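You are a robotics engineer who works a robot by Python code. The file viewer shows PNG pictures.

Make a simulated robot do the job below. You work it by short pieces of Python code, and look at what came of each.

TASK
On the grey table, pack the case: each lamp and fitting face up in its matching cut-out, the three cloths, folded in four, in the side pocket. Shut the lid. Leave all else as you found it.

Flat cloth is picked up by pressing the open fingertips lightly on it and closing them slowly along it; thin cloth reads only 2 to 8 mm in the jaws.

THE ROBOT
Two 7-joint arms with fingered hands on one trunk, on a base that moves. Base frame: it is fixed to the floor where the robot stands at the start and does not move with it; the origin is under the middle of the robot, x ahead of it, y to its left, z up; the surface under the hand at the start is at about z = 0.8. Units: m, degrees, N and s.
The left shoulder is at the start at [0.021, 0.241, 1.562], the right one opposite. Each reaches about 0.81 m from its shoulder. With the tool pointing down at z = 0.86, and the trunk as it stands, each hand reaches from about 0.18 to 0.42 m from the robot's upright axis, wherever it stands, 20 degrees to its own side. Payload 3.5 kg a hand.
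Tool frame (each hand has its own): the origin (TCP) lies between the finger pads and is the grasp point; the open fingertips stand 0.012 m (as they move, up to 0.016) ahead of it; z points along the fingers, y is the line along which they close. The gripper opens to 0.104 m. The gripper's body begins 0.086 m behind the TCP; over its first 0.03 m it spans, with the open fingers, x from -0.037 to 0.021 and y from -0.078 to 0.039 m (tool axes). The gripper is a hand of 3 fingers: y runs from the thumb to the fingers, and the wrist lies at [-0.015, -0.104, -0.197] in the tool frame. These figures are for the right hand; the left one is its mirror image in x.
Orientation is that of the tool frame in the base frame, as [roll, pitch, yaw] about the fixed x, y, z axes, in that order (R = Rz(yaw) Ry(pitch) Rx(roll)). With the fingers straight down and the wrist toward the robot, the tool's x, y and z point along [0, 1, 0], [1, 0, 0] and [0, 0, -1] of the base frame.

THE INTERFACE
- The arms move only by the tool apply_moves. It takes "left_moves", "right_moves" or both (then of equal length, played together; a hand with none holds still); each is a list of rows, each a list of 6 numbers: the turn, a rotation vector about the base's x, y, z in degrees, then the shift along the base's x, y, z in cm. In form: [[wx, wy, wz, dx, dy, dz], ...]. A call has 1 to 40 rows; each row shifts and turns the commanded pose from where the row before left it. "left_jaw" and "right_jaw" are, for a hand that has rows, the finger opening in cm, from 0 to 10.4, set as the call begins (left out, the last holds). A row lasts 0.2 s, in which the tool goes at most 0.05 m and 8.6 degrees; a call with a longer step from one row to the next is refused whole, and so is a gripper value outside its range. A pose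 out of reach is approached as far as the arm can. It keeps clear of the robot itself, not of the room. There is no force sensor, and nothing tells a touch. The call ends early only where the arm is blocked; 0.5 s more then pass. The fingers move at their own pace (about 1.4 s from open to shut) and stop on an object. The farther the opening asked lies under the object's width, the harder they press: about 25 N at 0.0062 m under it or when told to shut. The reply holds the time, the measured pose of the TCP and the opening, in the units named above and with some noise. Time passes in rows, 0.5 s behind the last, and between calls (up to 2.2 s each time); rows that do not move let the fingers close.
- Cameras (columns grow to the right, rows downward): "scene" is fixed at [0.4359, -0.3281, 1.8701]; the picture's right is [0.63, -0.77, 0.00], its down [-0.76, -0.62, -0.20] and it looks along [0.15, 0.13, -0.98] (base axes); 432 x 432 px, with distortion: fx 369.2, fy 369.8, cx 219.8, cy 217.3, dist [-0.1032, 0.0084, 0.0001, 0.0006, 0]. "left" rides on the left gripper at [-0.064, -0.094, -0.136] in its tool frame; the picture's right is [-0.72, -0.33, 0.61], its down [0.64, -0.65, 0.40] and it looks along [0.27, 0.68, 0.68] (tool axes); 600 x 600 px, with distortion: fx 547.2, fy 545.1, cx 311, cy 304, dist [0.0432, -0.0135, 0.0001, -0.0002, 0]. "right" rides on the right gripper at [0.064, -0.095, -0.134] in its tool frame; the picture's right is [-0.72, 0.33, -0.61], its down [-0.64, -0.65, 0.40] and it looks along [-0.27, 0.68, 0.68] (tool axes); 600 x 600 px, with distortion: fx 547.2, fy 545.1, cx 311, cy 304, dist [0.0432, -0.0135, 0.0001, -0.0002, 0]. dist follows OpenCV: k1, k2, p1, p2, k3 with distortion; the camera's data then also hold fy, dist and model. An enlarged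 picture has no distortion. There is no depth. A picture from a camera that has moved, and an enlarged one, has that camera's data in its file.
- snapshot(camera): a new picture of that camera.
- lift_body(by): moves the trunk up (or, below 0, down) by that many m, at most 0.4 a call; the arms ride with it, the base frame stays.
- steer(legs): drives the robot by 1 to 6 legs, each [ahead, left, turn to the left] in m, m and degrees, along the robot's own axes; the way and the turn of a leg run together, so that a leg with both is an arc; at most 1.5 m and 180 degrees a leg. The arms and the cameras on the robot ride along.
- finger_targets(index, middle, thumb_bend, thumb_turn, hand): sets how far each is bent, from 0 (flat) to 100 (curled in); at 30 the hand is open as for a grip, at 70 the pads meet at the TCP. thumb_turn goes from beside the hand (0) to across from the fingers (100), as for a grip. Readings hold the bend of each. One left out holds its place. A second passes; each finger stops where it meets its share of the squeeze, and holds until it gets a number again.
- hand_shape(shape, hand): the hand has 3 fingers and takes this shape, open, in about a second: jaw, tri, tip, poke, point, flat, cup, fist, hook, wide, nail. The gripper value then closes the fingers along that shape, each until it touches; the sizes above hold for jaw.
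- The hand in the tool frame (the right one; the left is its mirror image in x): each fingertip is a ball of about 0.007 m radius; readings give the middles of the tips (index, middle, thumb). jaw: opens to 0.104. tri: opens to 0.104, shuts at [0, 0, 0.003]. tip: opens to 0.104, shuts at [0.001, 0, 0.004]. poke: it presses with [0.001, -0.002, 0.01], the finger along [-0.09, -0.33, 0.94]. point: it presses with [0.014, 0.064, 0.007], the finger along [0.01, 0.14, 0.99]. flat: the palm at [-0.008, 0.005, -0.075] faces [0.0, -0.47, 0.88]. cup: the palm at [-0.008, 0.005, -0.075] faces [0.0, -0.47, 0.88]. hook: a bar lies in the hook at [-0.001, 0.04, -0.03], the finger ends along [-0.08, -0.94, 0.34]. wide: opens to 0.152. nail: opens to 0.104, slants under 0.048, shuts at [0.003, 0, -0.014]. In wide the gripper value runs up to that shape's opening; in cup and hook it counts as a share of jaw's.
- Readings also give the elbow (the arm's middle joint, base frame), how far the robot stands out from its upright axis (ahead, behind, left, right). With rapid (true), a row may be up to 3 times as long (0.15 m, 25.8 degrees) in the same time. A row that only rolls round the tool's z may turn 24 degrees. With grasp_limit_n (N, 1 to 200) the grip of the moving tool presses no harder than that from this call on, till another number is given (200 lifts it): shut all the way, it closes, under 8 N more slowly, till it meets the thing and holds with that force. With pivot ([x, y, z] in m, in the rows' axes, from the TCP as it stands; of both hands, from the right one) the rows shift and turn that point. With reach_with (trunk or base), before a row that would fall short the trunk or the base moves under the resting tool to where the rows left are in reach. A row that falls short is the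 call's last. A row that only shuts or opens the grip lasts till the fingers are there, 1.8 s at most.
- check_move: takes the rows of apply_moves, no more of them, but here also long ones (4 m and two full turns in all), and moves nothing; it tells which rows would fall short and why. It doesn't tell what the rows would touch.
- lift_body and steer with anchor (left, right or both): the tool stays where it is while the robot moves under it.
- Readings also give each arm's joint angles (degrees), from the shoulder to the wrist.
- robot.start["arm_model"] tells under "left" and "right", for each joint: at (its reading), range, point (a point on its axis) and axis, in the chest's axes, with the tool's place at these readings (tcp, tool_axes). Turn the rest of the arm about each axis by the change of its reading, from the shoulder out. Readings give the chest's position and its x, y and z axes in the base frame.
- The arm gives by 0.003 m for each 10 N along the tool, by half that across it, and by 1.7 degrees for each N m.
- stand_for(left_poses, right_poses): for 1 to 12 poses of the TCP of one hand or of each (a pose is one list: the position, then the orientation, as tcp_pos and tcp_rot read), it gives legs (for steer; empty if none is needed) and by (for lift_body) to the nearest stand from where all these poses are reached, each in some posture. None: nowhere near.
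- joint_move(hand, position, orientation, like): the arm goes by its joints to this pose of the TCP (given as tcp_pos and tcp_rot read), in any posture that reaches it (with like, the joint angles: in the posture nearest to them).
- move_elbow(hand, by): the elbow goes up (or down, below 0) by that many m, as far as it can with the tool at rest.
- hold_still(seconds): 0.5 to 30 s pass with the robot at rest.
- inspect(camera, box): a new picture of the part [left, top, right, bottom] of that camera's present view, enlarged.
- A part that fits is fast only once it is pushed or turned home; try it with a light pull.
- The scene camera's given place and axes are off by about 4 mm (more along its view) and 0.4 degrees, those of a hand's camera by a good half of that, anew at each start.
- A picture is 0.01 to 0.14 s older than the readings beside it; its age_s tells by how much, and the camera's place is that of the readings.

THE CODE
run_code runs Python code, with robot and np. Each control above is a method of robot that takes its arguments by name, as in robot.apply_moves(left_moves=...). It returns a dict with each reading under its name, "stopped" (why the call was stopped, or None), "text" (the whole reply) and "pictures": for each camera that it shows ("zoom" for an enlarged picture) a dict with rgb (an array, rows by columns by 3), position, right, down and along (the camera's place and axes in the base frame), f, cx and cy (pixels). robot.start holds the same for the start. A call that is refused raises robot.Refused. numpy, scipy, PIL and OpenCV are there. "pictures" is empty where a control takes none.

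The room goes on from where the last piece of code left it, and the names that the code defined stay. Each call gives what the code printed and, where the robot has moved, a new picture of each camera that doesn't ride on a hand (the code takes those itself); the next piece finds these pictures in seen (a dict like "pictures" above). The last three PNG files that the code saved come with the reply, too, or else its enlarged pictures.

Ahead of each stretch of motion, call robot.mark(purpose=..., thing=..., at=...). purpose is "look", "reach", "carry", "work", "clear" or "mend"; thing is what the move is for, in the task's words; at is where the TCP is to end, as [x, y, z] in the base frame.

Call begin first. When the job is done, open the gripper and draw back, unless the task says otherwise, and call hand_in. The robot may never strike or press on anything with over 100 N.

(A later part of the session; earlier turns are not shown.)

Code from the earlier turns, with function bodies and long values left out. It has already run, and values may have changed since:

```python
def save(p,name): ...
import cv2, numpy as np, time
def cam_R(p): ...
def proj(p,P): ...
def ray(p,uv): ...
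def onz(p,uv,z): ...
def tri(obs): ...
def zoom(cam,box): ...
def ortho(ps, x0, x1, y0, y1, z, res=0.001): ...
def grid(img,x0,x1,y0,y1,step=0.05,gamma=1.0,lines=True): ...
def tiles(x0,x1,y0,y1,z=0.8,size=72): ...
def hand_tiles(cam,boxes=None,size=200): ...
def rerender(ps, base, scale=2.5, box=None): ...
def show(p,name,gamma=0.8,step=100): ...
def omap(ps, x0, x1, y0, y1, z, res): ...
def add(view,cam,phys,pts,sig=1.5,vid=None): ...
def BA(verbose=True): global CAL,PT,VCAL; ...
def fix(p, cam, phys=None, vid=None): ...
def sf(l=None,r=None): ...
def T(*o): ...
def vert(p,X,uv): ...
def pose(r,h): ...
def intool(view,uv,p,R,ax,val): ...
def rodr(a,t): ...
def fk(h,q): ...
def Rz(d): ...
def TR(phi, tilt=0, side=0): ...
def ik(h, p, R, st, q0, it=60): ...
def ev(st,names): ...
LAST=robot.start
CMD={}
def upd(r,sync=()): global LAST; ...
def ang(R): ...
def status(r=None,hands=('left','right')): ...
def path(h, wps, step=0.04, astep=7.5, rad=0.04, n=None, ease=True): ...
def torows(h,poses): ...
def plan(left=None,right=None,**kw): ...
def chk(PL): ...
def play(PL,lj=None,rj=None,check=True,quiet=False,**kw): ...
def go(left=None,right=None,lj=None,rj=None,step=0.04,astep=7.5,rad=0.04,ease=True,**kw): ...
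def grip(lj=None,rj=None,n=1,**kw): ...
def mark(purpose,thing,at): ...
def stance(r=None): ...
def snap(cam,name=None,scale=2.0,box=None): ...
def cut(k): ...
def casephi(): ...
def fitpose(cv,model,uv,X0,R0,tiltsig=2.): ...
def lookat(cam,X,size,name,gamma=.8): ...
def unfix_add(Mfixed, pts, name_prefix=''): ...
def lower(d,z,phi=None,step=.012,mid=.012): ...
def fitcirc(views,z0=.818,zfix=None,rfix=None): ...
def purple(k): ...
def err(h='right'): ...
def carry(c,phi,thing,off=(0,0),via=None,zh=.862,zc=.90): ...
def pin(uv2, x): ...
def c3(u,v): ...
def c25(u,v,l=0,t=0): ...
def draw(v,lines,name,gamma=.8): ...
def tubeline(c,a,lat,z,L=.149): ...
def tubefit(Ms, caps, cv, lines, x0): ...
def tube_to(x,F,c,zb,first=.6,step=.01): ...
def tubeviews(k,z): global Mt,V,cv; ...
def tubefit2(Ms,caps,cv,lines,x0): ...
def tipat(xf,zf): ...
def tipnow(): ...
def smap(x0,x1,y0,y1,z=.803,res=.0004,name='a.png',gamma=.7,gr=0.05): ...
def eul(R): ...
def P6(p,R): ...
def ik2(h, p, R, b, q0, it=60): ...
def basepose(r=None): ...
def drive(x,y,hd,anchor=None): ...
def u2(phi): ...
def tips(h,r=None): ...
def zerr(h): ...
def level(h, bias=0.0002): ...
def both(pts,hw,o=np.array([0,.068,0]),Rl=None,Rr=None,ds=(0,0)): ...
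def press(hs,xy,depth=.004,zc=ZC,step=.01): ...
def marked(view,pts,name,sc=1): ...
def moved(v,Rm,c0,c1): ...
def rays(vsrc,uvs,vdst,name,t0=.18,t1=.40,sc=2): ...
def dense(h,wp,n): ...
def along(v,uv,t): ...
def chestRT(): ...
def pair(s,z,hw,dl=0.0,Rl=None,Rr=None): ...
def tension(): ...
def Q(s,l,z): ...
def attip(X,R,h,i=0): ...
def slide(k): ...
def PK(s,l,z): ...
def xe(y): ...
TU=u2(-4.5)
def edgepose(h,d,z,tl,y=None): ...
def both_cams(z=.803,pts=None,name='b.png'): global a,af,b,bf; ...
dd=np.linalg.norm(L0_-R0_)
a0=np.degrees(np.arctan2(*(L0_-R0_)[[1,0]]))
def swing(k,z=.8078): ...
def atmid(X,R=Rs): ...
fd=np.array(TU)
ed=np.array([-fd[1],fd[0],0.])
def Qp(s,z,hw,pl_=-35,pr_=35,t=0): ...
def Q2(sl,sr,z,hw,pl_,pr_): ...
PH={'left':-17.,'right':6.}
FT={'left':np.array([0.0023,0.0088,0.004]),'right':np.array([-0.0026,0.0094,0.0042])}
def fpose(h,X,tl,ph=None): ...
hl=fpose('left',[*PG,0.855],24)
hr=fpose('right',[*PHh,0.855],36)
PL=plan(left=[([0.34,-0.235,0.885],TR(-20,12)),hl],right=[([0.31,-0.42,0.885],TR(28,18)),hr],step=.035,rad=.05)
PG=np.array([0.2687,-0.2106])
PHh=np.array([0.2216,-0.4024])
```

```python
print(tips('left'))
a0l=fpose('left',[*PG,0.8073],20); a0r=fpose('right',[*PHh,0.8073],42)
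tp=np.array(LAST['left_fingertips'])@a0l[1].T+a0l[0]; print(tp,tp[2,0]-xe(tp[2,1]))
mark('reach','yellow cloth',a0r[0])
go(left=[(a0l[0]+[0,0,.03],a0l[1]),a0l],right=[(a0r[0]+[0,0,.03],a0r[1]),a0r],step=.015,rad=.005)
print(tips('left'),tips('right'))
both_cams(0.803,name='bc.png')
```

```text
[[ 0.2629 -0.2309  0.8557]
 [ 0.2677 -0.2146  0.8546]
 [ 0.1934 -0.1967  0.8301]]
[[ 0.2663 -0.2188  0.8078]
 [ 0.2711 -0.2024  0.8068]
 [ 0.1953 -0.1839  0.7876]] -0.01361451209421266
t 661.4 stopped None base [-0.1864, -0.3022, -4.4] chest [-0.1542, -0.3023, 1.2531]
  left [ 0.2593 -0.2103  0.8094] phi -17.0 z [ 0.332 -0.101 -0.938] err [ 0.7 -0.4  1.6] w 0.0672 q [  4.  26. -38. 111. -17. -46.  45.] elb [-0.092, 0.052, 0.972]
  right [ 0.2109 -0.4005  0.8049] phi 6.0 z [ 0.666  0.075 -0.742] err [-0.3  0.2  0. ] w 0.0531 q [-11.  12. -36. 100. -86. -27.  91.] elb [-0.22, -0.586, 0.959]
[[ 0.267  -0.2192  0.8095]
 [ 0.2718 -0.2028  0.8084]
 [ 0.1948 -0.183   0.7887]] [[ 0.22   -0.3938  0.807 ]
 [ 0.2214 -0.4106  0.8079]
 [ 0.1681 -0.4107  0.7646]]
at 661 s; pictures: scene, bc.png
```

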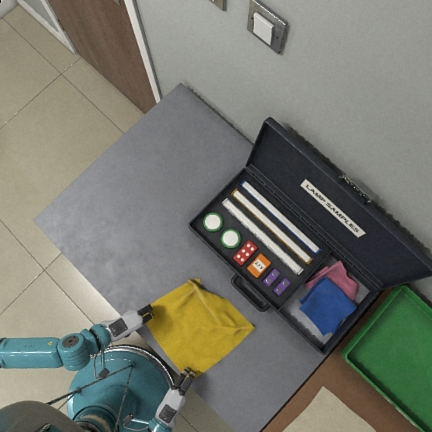

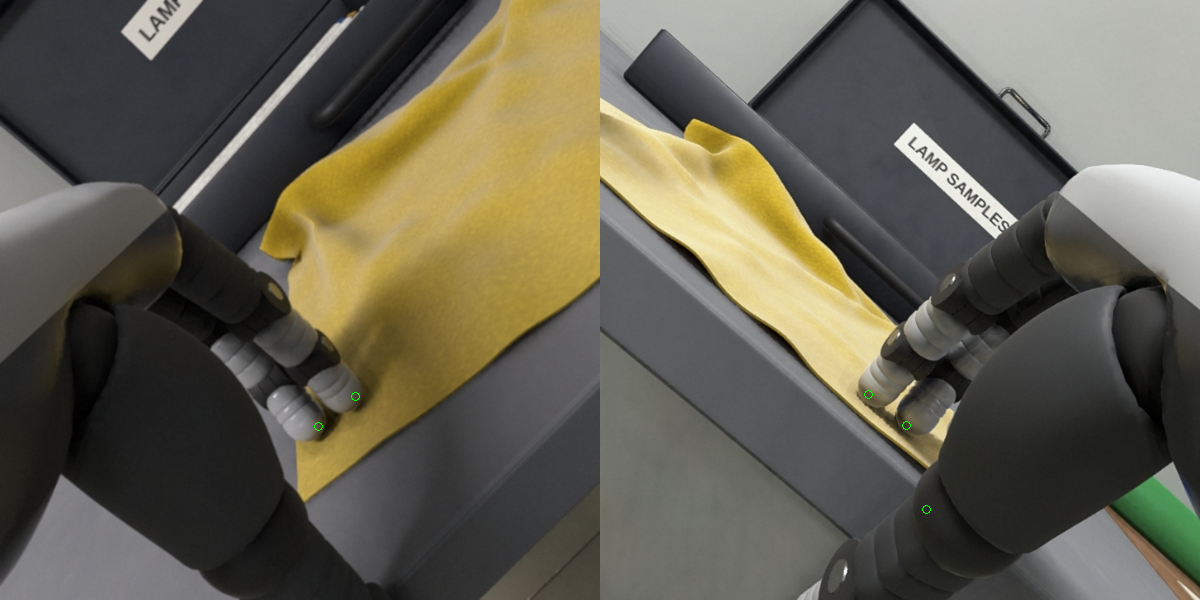

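```python
YC={'left':-0.2075,'right':-0.4045}
el=edgepose('left',-0.004,0.8075,62); er=edgepose('right',-0.004,0.8068,62)
Gl=np.array([xe(YC['left']),YC['left'],0])+TU*-0.004; Gr=np.array([xe(YC['right']),YC['right'],0])+TU*-0.004
n=10; ks=np.linspace(0,1,n+1)[1:]; ks=.5*ks+.5*(3*ks**2-2*ks**3)
PL={'left':[fpose('left',[*(PG+(Gl[:2]-PG)*k),0.8075],20+42*k) for k in ks],'right':[fpose('right',[*(PHh+(Gr[:2]-PHh)*k),0.8066],42+20*k) for k in ks]}
for k in range(n):
    tp=np.array(LAST['left_fingertips'])@PL['left'][k][1].T+PL['left'][k][0]; print(round(tp[2,0]-xe(tp[2,1]),4),round(tp[2,2],4),end=' | ')
print(np.linalg.norm(Gl-Gr),chk(PL))
mark('work','yellow cloth',er[0])
play(PL)
both_cams(0.803,name='bc.png')
M=smap(0.12,0.50,-0.52,-0.14,0.805,0.00045,'sm.png')
```

```text
-0.0182 0.7839 | -0.0224 0.7789 | -0.027 0.773 | -0.0315 0.7667 | -0.0358 0.7604 | -0.0395 0.7545 | -0.0426 0.7493 | -0.0449 0.745 | -0.0467 0.7417 | -0.0478 0.7395 | 0.19759836526651736 every row is in reach
left fingertips at the last pose, as now bent (base frame): [[0.201, -0.215, 0.807], [0.206, -0.199, 0.807], [0.161, -0.189, 0.74]]
right fingertips at the last pose, as now bent (base frame): [[0.187, -0.395, 0.805], [0.188, -0.412, 0.806], [0.153, -0.411, 0.748]]
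t 664.5 stopped None base [-0.1864, -0.3022, -4.4] chest [-0.1541, -0.3022, 1.2535]
  left [ 0.1948 -0.2069  0.8009] phi -16.9 z [ 0.845 -0.257 -0.469] err [-0.3  0.2 -0.4] w 0.0678 q [  -4.   27.  -54.   85. -121.  -57.  139.] elb [-0.137, 0.055, 0.974]
  right [ 0.1791 -0.4017  0.8009] phi 6.2 z [ 0.88   0.092 -0.466] err [0.4 0.7 0.1] w 0.0534 q [  -5.   18.  -53.   82. -123.  -56.  134.] elb [-0.192, -0.614, 0.96]
at 668 s; pictures: scene, bc.png, sm.png
```

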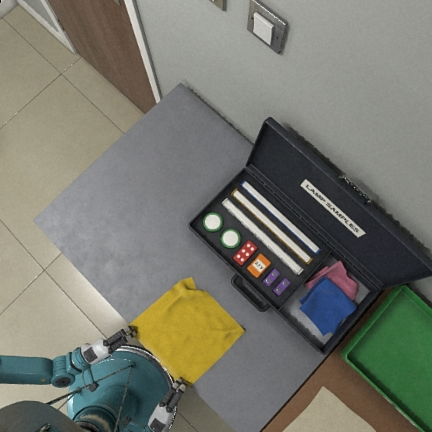

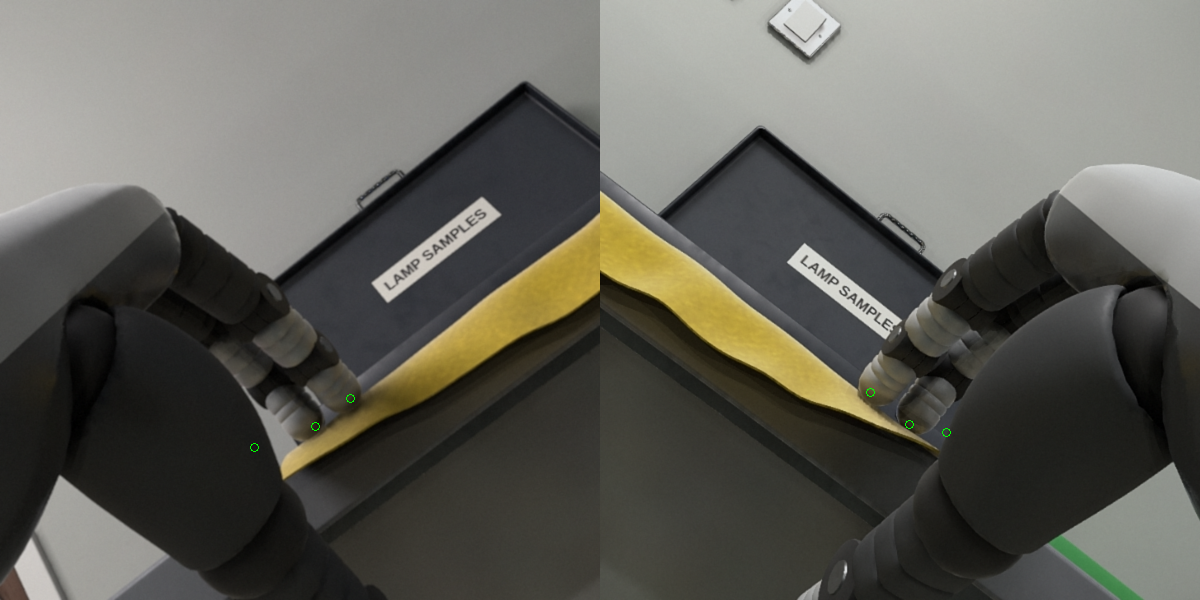

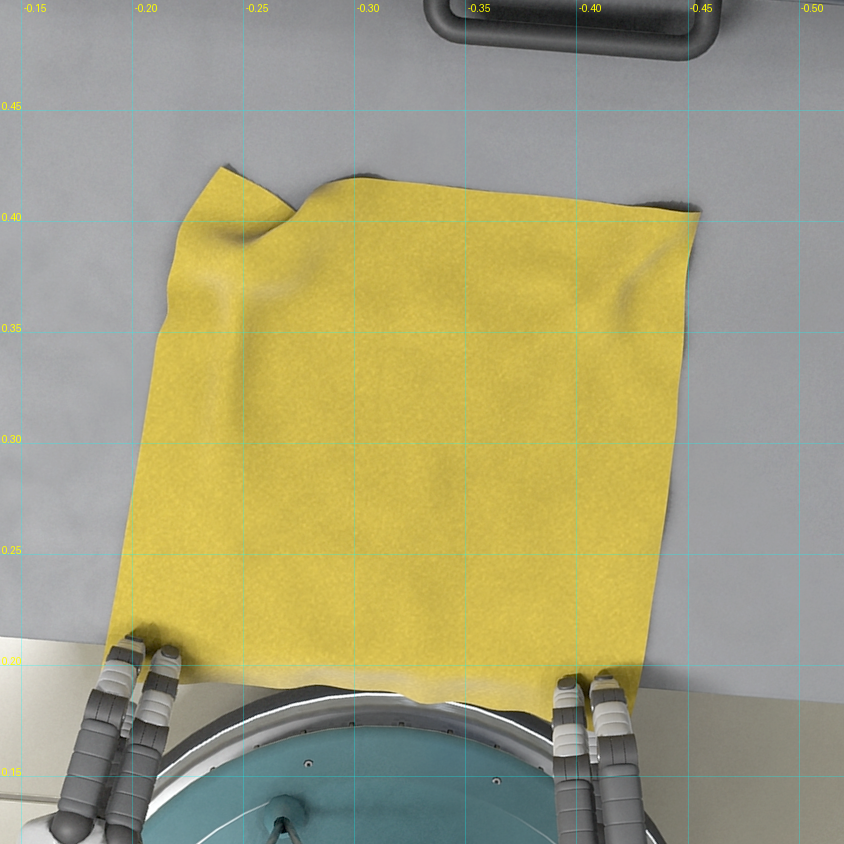

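```python
VH5=fix(lookat('left',[0.79,-0.41,1.10],120,'h5.png'),'left'); VH6=fix(lookat('right',[0.79,-0.41,1.10],120,'h6.png'),'right')
mark('work','yellow cloth',edgepose('right',.197,.832,-4)[0])
grip(lj=0,rj=0,n=7,grasp_limit_n=15)
for h in ('left','right'): print(LAST[h+'_bend'],tips(h))
def fp(h,s,z,tl): return edgepose(h,s,z,tl,YC[h]-0.012*max(s,0)/.197)
go(left=[fp('left',0.004,.845,55)],right=[fp('right',0.004,.845,55)],step=.015)
print(tension())
both_cams(None,name='bc.png')
```

```text
t 674.5 stopped None base [-0.1864, -0.3023, -4.4] chest [-0.1547, -0.3022, 1.2535]
  left [ 0.1947 -0.2074  0.8026] phi -16.9 z [ 0.847 -0.257 -0.465] err [-0.4 -0.3  1.3] w 0.0 q [  -4.   27.  -54.   85. -121.  -57.  139.] elb [-0.137, 0.055, 0.974]
  right [ 0.1782 -0.401   0.8025] phi 6.5 z [ 0.882  0.093 -0.462] err [-0.5  1.4  1.7] w 0.0 q [  -5.   18.  -53.   82. -123.  -56.  134.] elb [-0.193, -0.614, 0.96]
[70.0, 70.0, 71.0, 100.0] [[ 0.1959 -0.2176  0.8026]
 [ 0.2045 -0.199   0.8068]
 [ 0.1951 -0.2076  0.7982]]
[72.0, 70.0, 70.0, 100.0] [[ 0.1779 -0.3932  0.7993]
 [ 0.1857 -0.412   0.807 ]
 [ 0.1766 -0.4028  0.7951]]
t 675.9 stopped None base [-0.1864, -0.3023, -4.4] chest [-0.154, -0.3023, 1.2536]
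  left [ 0.2015 -0.2098  0.8392] phi -16.9 z [ 0.78  -0.244 -0.576] err [-0.9 -2.  -0.6] w 0.0 q [ -10.   30.  -46.  103. -107.  -42.  122.] elb [-0.157, 0.074, 0.985]
  right [ 0.186  -0.4014  0.8399] phi 6.0 z [ 0.818  0.092 -0.568] err [-0.1  1.9 -0.5] w 0.0 q [ -11.   19.  -45.  100. -111.  -40.  117.] elb [-0.223, -0.62, 0.967]
0.00395340429515329
at 676 s; pictures: scene, h5.png, h6.png, bc.png
```

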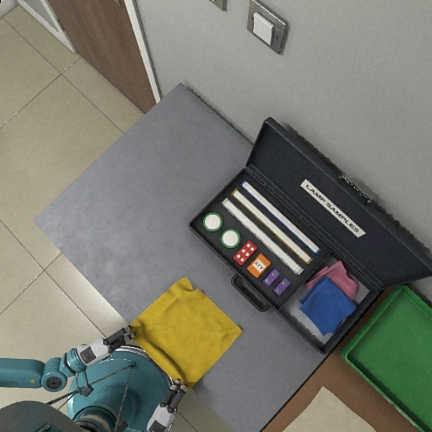

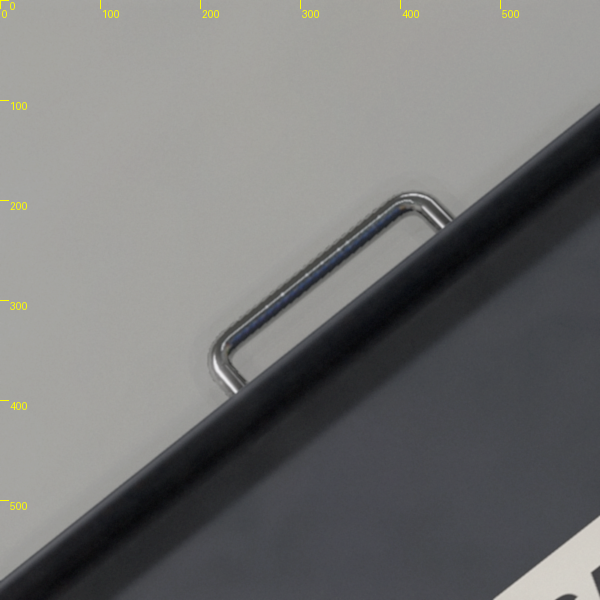

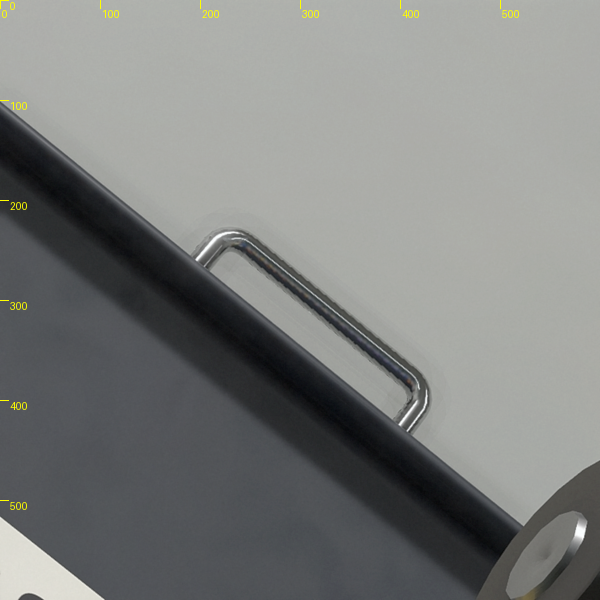

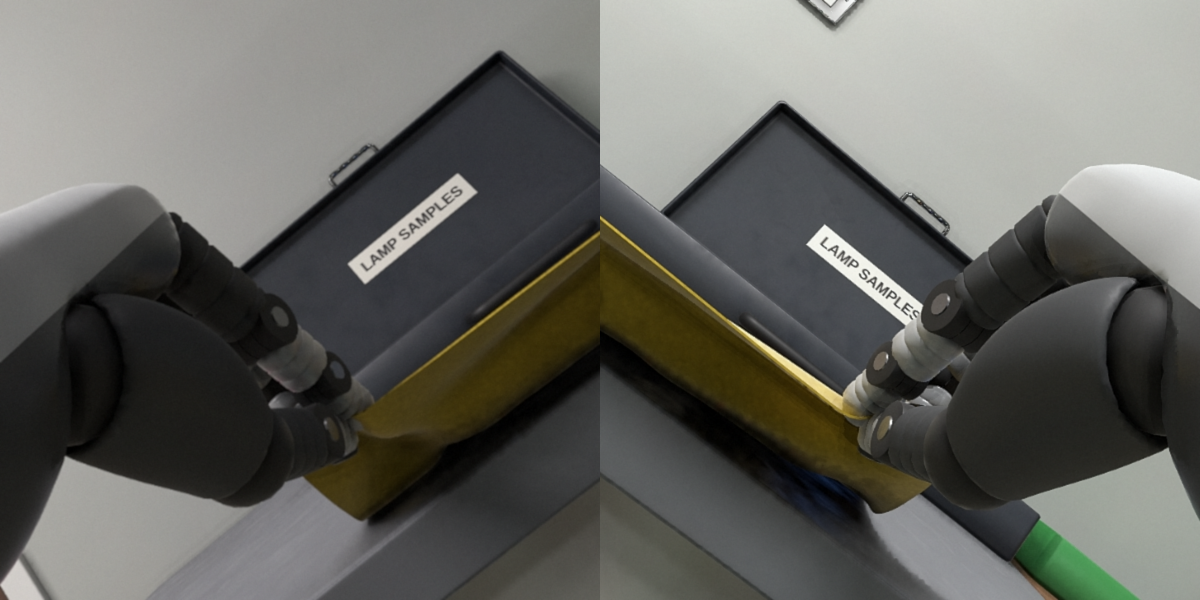

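```python
YC={'left':-0.211,'right':-0.401}
arc=[(.034,.882,44),(.097,.908,28),(.157,.888,12),(.191,.851,2),(.197,.832,-4)]
PL=plan(left=[fp('left',*w) for w in arc],right=[fp('right',*w) for w in arc],step=.025,astep=6,rad=.03)
print(len(PL['left']),chk(PL))
play(PL); print(tension())
both_cams(None,name='bc.png')
M=smap(0.15,0.50,-0.52,-0.14,0.805,0.00045,'sm.png')
```

```text
12 every row is in reach
left fingertips at the last pose, as now bent (base frame): [[0.39, -0.245, 0.833], [0.402, -0.229, 0.832], [0.39, -0.235, 0.834]]
right fingertips at the last pose, as now bent (base frame): [[0.376, -0.418, 0.834], [0.385, -0.437, 0.834], [0.373, -0.429, 0.835]]
t 679.3 stopped None base [-0.1864, -0.3023, -4.4] chest [-0.1539, -0.3022, 1.2534]
  left [ 0.3926 -0.2401  0.836 ] phi -17.2 z [-0.069  0.012 -0.998] err [-0.6 -2.  -0.5] w 0.0 q [ 45.  15. -46.  75.  23. -66.  28.] elb [0.093, -0.023, 1.035]
  right [ 0.3788 -0.4241  0.8373] phi 5.9 z [-0.063 -0.003 -0.998] err [ 0.4  2.5 -0.4] w 0.0 q [ 42.   8. -41.  74.  14. -68.  27.] elb [0.043, -0.583, 1.024]
0.004626183635738686
at 679 s; pictures: scene, bc.png, sm.png
```

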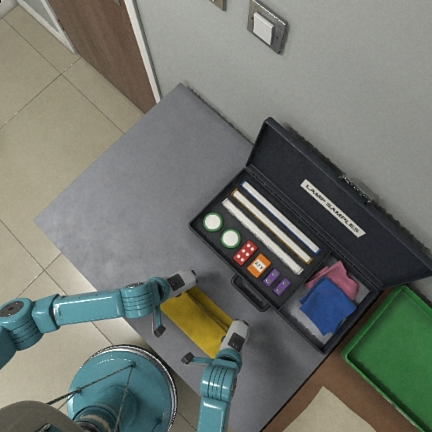

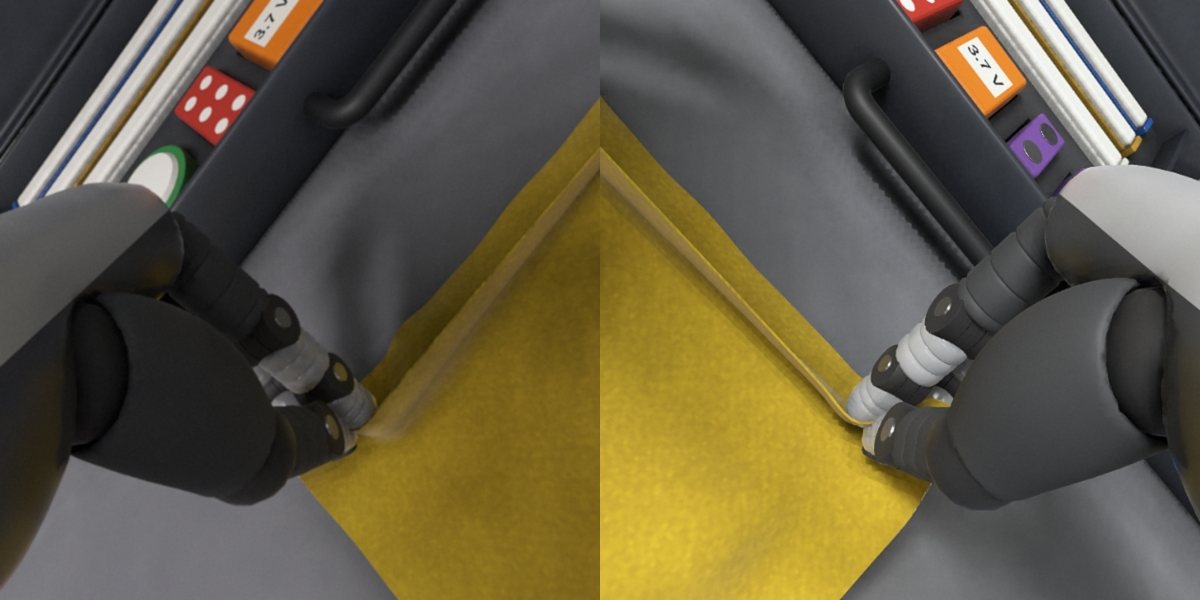

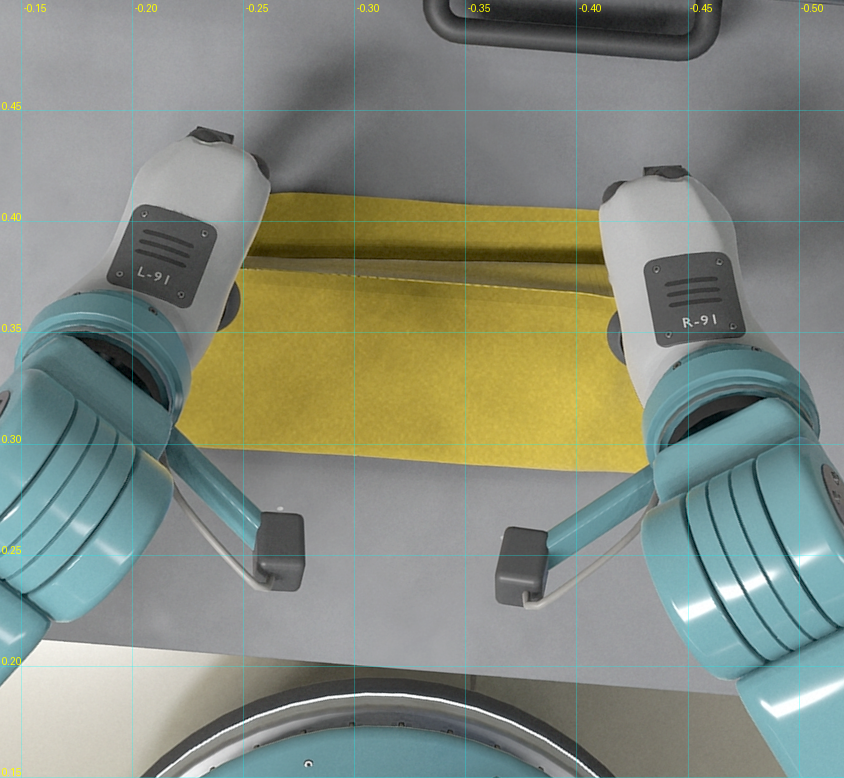

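```python
pl,Rl=CMD['left']; pr,Rr=CMD['right']
l1=pl+fd*0.012-ed*0.003+[0,0,-0.006]; r1=pr+fd*0.007+ed*0.003+[0,0,-0.006]
go(left=[(l1,Rl)],right=[(r1,Rr)],step=.008,quiet=True); print(tension())
l2=l1+fd*0.011; r2=r1+fd*0.011
mark('clear','yellow cloth',r2+[0,0,.045])
play({'left':dense('left',[(l2,Rl)],4),'right':dense('right',[(r2,Rr)],4)},lj=3.2,rj=3.2,quiet=True)
go(left=[(l2+[0,0.0,0.045],Rl)],right=[(r2+[0,0,0.045],Rr)],step=.02)
both_cams(None,name='bc.png')
M=smap(0.15,0.50,-0.52,-0.14,0.805,0.00045,'sm.png')
```

```text
0.0002686481251473925
t 683.1 stopped None base [-0.1864, -0.3023, -4.4] chest [-0.1541, -0.3022, 1.2538]
  left [ 0.4162 -0.2424  0.8753] phi -17.1 z [-0.067  0.019 -0.998] err [ 0.3  0.5 -0.2] w 0.0314 q [ 51.  14. -46.  73.  26. -69.  26.] elb [0.114, -0.03, 1.057]
  right [ 0.397  -0.4258  0.876 ] phi 5.8 z [-0.061 -0.008 -0.998] err [ 0.4 -0.7 -0.7] w 0.0326 q [ 47.   7. -39.  73.  16. -73.  26.] elb [0.062, -0.579, 1.041]
at 683 s; pictures: scene, bc.png, sm.png
```

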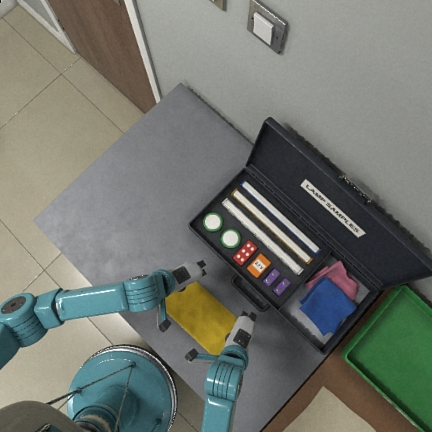

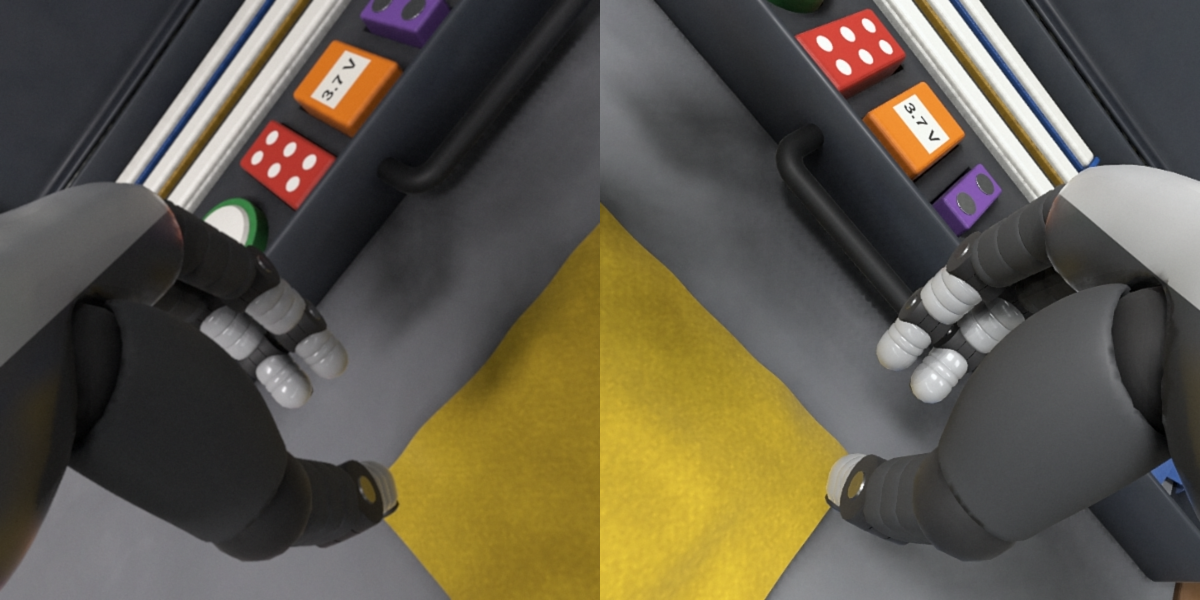

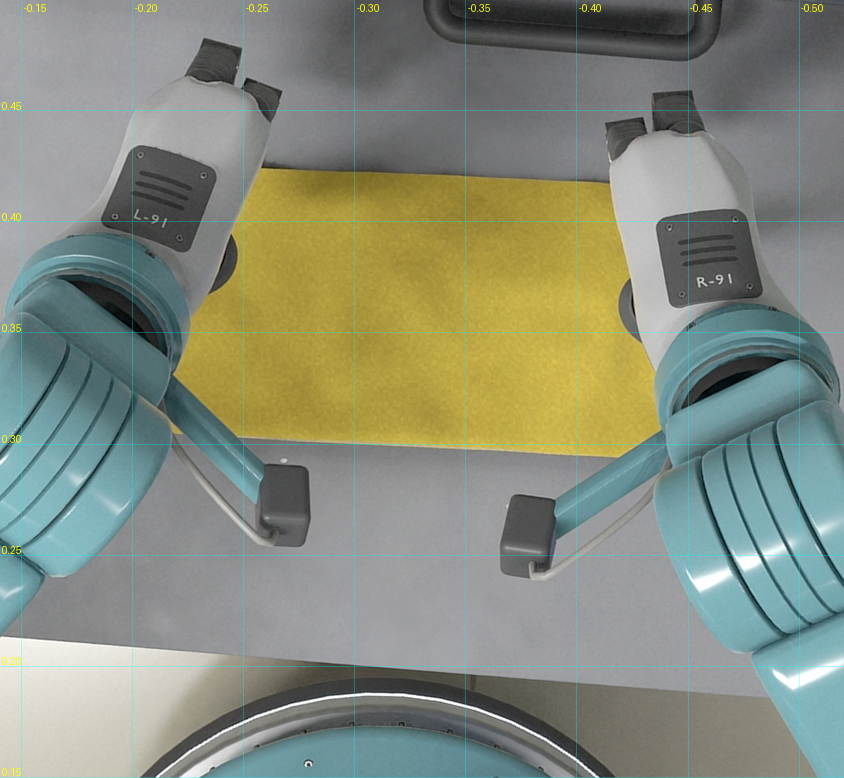

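```python
print(dd,a0)
L0=np.array([0.3215,-0.236]); R0_=np.array([0.3105,-0.416]); dv=R0_-L0; ddy=np.linalg.norm(dv); a0y=np.degrees(np.arctan2(dv[1],dv[0])); print(ddy,a0y)
def swy(k,z=.8078,yf=-0.316,df=0.011):
    xf=xe(yf)+df
    Lp=np.array([L0[0]-(L0[0]-xf)*k**.8,L0[1]+(yf-L0[1])*np.sin(k*np.pi/2)**1.15,z]); Rp=Lp+ddy*np.array([np.cos(np.radians(a0y+(-4.5-a0y)*k)),np.sin(np.radians(a0y+(-4.5-a0y)*k)),0])
    Rl=TR(-17+8*k,12); Rr=TR(13+52*k,11)
    return (attip(Lp,Rl,'left',2),Rl),(attip(Rp,Rr,'right',2),Rr)
for k in (0,.5,1):
    for h,w in zip(('left','right'),swy(k)):
        q,e,m,_=ik2(h,*w,basepose(),np.array(LAST[h+'_joint angles'])); print(k,h,np.round(w[0],3),np.round(q),round(e,4),round(m,1))
hl,hr=swy(0,0.842)
mark('reach','yellow cloth',swy(0)[1][0])
go(left=[(hl[0]+[0.02,0,.02],hl[1]),hl],right=[(hr[0]+[0.02,0,.02],hr[1]),hr],step=.025,rad=.02)
both_cams(0.806,name='bc.png')
M=smap(0.15,0.50,-0.52,-0.14,0.805,0.00045,'sm.png')
```

```text
0.1739863500393063 85.71495154146434
0.18033579788827284 -93.49705973929825
0 left [ 0.344 -0.243  0.816] [ 29.  22. -49.  94.   1. -54.  43.] 0.0 45.2
0 right [ 0.333 -0.411  0.815] [ 27.  16. -44.  91.   4. -53.  32.] 0.0 39.3
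0.5 left [ 0.28  -0.295  0.816] [ 24.  17. -55. 101. -13. -66.  54.] 0.0 39.5
0.5 right [ 0.393 -0.411  0.815] [ 44.  16. -47.  65.  51. -39. -19.] 0.0 39.1
1 left [ 0.233 -0.32   0.816] [ 19.  12. -60. 104. -23. -74.  60.] 0.0 35.3
1 right [ 0.399 -0.309  0.815] [ 59.  -6. -48.  24.  83. -46. -71.] 0.0 17.4
t 684.6 stopped None base [-0.1864, -0.3023, -4.4] chest [-0.1541, -0.3022, 1.2538]
  left [ 0.3437 -0.2425  0.8497] phi -16.9 z [ 0.196 -0.059 -0.979] err [ 0.1  0.8 -0.6] w 0.0314 q [ 30.  23. -47. 100.   4. -60.  41.] elb [0.028, 0.023, 1.0]
  right [ 0.3333 -0.4101  0.8491] phi 12.9 z [ 0.192  0.047 -0.98 ] err [ 0.3  0.5 -0.6] w 0.0317 q [ 28.  16. -42.  96.   5. -59.  30.] elb [-0.027, -0.619, 0.987]
at 685 s; pictures: scene, bc.png, sm.png
```

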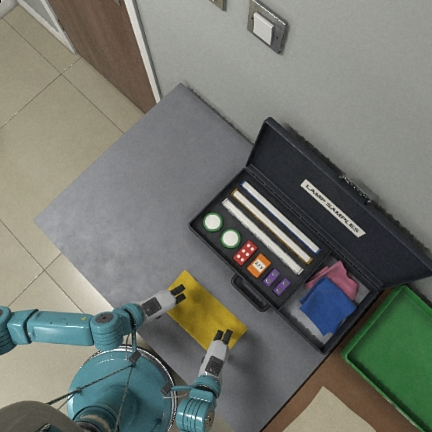

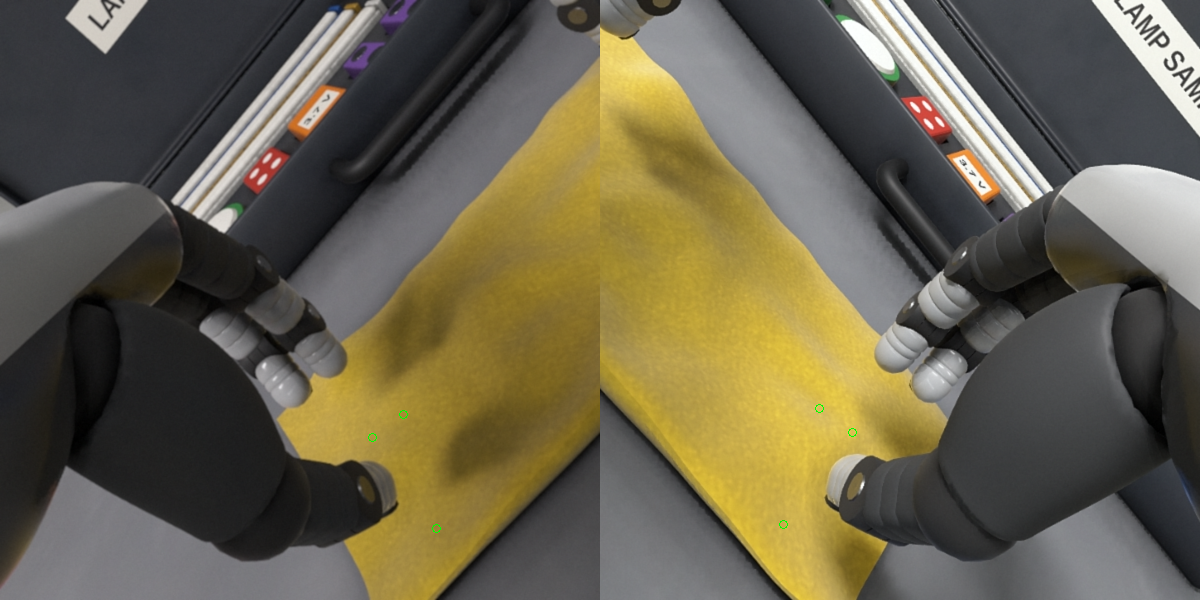

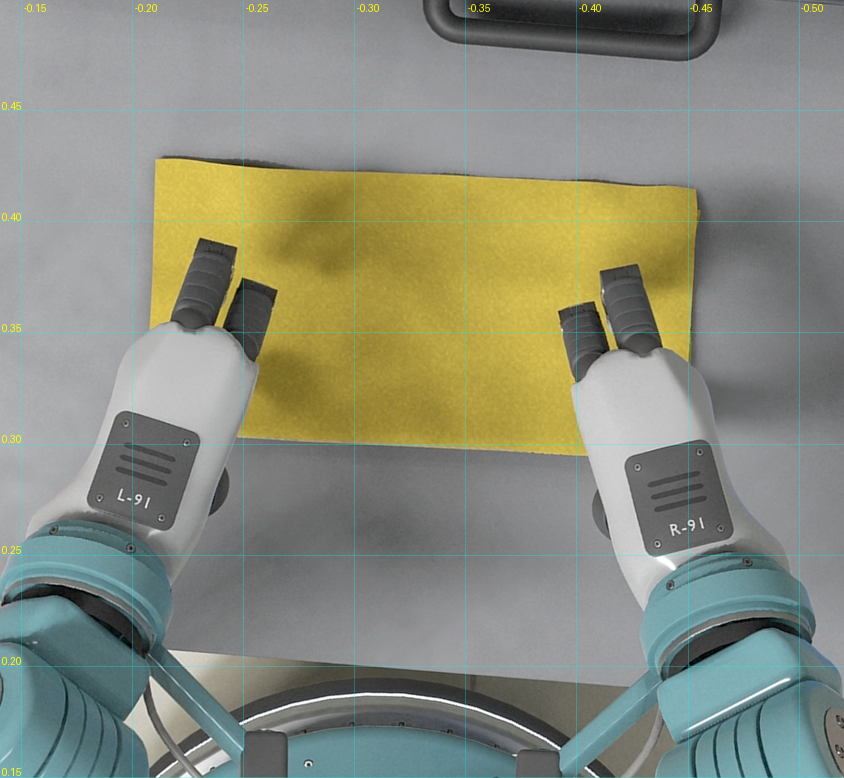

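```python
def swy(k,z=.8078,yf=-0.33,df=0.010):
    xf=xe(yf)+df
    Lp=np.array([L0[0]-(L0[0]-xf)*k**.8,L0[1]+(yf-L0[1])*np.sin(k*np.pi/2)**1.15,z]); an=np.radians(a0y+(-4.5-a0y)*k); Rp=Lp+ddy*np.array([np.cos(an),np.sin(an),0])
    Rl=TR(-17+8*k,12); Rr=TR(13+48*k,11)
    return (attip(Lp,Rl,'left',2),Rl),(attip(Rp,Rr,'right',2),Rr)
s0=swy(0,0.8081)
go(left=[s0[0]],right=[s0[1]],step=.012)
print(tips('left'),tips('right'))
n=16; ks=np.linspace(0,1,n+1)[1:]; ks=.4*ks+.6*(3*ks**2-2*ks**3); ks=ks**1.1
Ws=[swy(k,0.8081) for k in ks]; PL={'left':[w[0] for w in Ws],'right':[w[1] for w in Ws]}
print(chk(PL))
both_cams(0.806,name='bc.png')
```

```text
t 685.8 stopped None base [-0.1864, -0.3023, -4.4] chest [-0.1547, -0.3023, 1.2528]
  left [ 0.3434 -0.2427  0.8176] phi -16.9 z [ 0.195 -0.061 -0.979] err [-0.2  0.6  1.2] w 0.032 q [ 28.  22. -47.  94.   1. -54.  42.] elb [0.02, 0.017, 0.993]
  right [ 0.3331 -0.4094  0.8171] phi 12.9 z [ 0.192  0.047 -0.98 ] err [0.1 1.2 1.3] w 0.0317 q [ 27.  16. -43.  91.   3. -53.  31.] elb [-0.03, -0.616, 0.983]
[[ 0.3636 -0.2546  0.8185]
 [ 0.3684 -0.2395  0.8191]
 [ 0.3212 -0.2364  0.81  ]] [[ 0.3546 -0.3986  0.8175]
 [ 0.3587 -0.415   0.8174]
 [ 0.3106 -0.4147  0.8093]]
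every row is in reach
left fingertips at the last pose, as now bent (base frame): [[0.252, -0.343, 0.816], [0.255, -0.326, 0.816], [0.208, -0.33, 0.807]]
right fingertips at the last pose, as now bent (base frame): [[0.405, -0.3, 0.815], [0.42, -0.308, 0.815], [0.388, -0.343, 0.807]]
at 686 s; pictures: scene, bc.png
```

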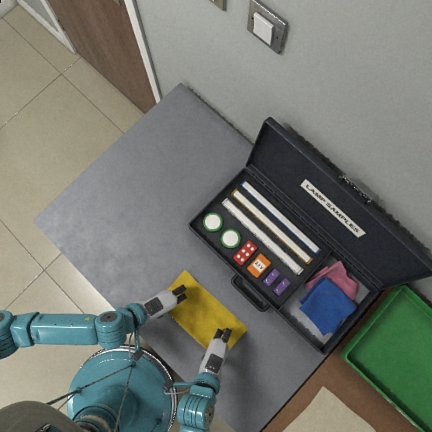

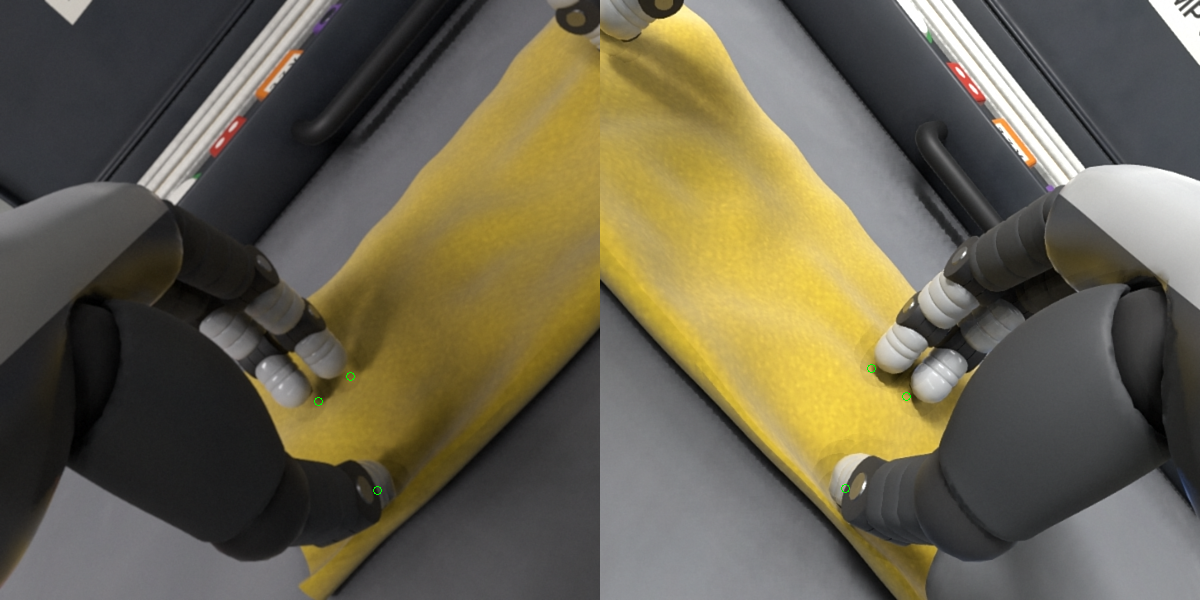

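```python
mark('work','yellow cloth',PL['left'][-1][0])
play(PL)
both_cams(0.806,name='bc.png')
M=smap(0.13,0.50,-0.50,-0.13,0.805,0.00045,'sm.png')
```

```text
t 689.5 stopped None base [-0.1864, -0.3023, -4.4] chest [-0.1547, -0.3024, 1.2536]
  left [ 0.231  -0.3332  0.8176] phi -8.9 z [ 0.209 -0.033 -0.977] err [0.6 0.  1.8] w 0.0333 q [ 16.   8. -55. 103. -26. -72.  55.] elb [-0.045, -0.053, 0.957]
  right [ 0.3989 -0.3237  0.8178] phi 60.8 z [ 0.1    0.168 -0.981] err [0.5 0.1 2. ] w 0.0294 q [ 57.   2. -55.  38.  82. -42. -58.] elb [0.094, -0.548, 1.076]
at 690 s; pictures: scene, bc.png, sm.png
```

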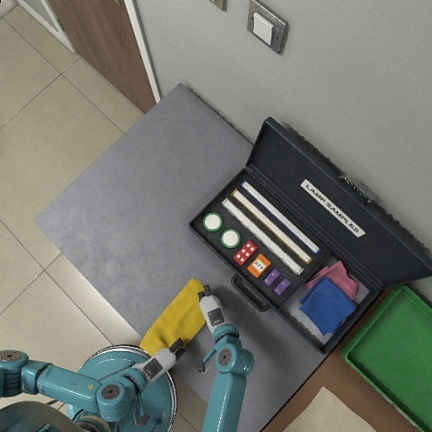

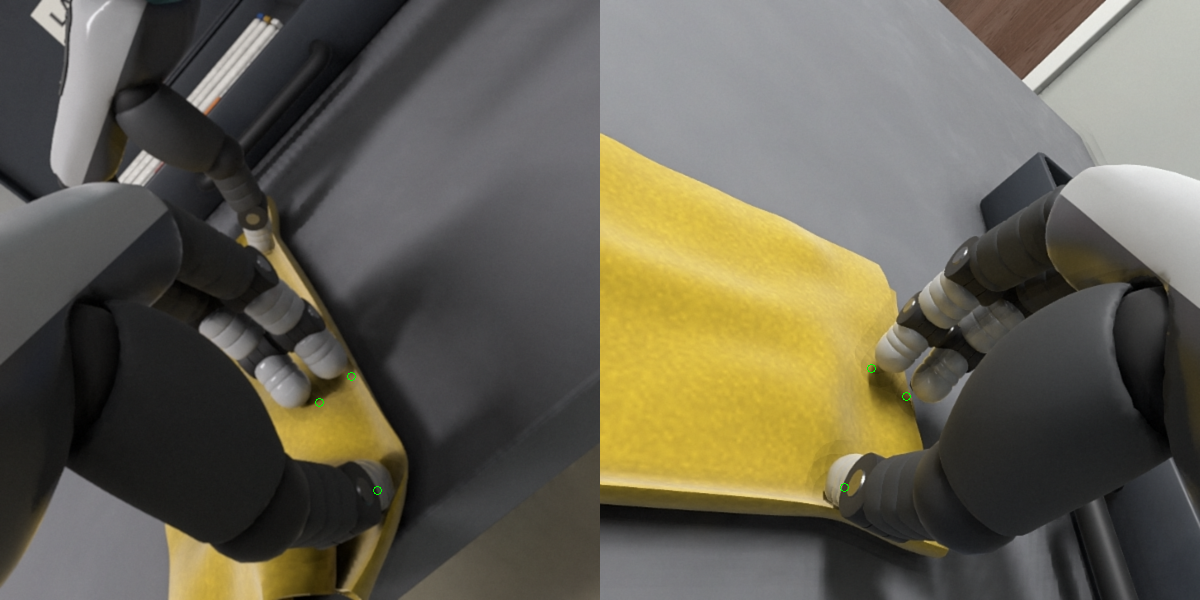

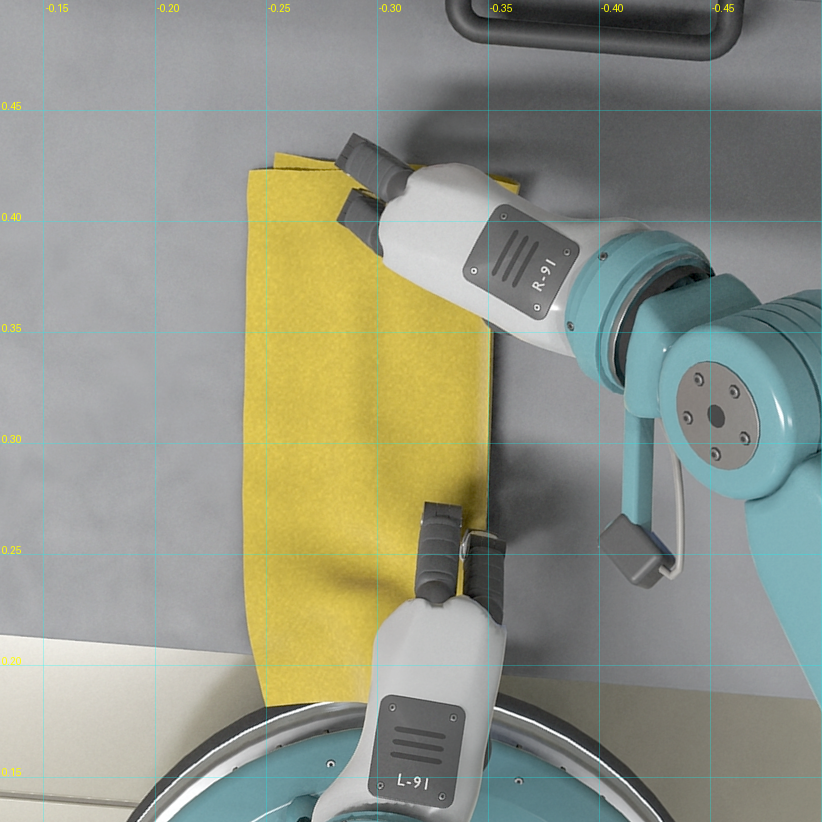

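```python
PH['left']=-9.; YC['left']=-0.296
pl,Rl=CMD['left']; pr,Rr=CMD['right']
hl=edgepose('left',-0.008,0.868,48)
PL=plan(left=[(pl+[0,0,.03],Rl),(pl+[-0.015,0.015,.055],TR(-9,28)),hl],right=[(pr+[0,0,.03],Rr),(pr+[-0.02,-0.06,.07],TR(45,15)),([0.30,-0.50,0.89],TR(20,25))],step=.03,rad=.02)
print(chk(PL))
mark('reach','yellow cloth',edgepose('left',-0.004,0.8085,62)[0])
play(PL)
r=upd(robot.finger_targets(hand='left',index=69,middle=69,thumb_bend=24),())
FT['left']=np.array(LAST['left_fingertips'])[:2].mean(0); print(LAST['left_fingertips'],tips('left'))
both_cams(0.806,name='bc.png')
M=smap(0.13,0.50,-0.50,-0.13,0.805,0.00045,'sm.png')
```

```text
every row is in reach
left fingertips at the last pose, as now bent (base frame): [[0.2, -0.305, 0.878], [0.203, -0.288, 0.878], [0.169, -0.294, 0.843]]
right fingertips at the last pose, as now bent (base frame): [[0.32, -0.486, 0.895], [0.325, -0.502, 0.895], [0.281, -0.507, 0.876]]
t 692.1 stopped None base [-0.1864, -0.3023, -4.4] chest [-0.1539, -0.3024, 1.2535]
  left [ 0.1832 -0.296   0.863 ] phi -8.8 z [ 0.735 -0.116 -0.668] err [ 0.2  0.2 -0.8] w 0.0314 q [  3.  20. -68. 107. -80. -64.  91.] elb [-0.11, 0.017, 0.96]
  right [ 0.3004 -0.4999  0.8898] phi 20.0 z [ 0.399  0.145 -0.906] err [ 0.4  0.1 -0.2] w 0.0282 q [ 16.  40. -35. 112.  14. -37.  28.] elb [-0.097, -0.728, 1.018]
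[[-0.0057, 0.0087, 0.0038], [0.0115, 0.0074, 0.0044], [0.0052, -0.0629, 0.0005]] [[ 0.1909 -0.3027  0.8671]
 [ 0.1932 -0.2856  0.8657]
 [ 0.1429 -0.2841  0.8161]]
at 693 s; pictures: scene, bc.png, sm.png
```

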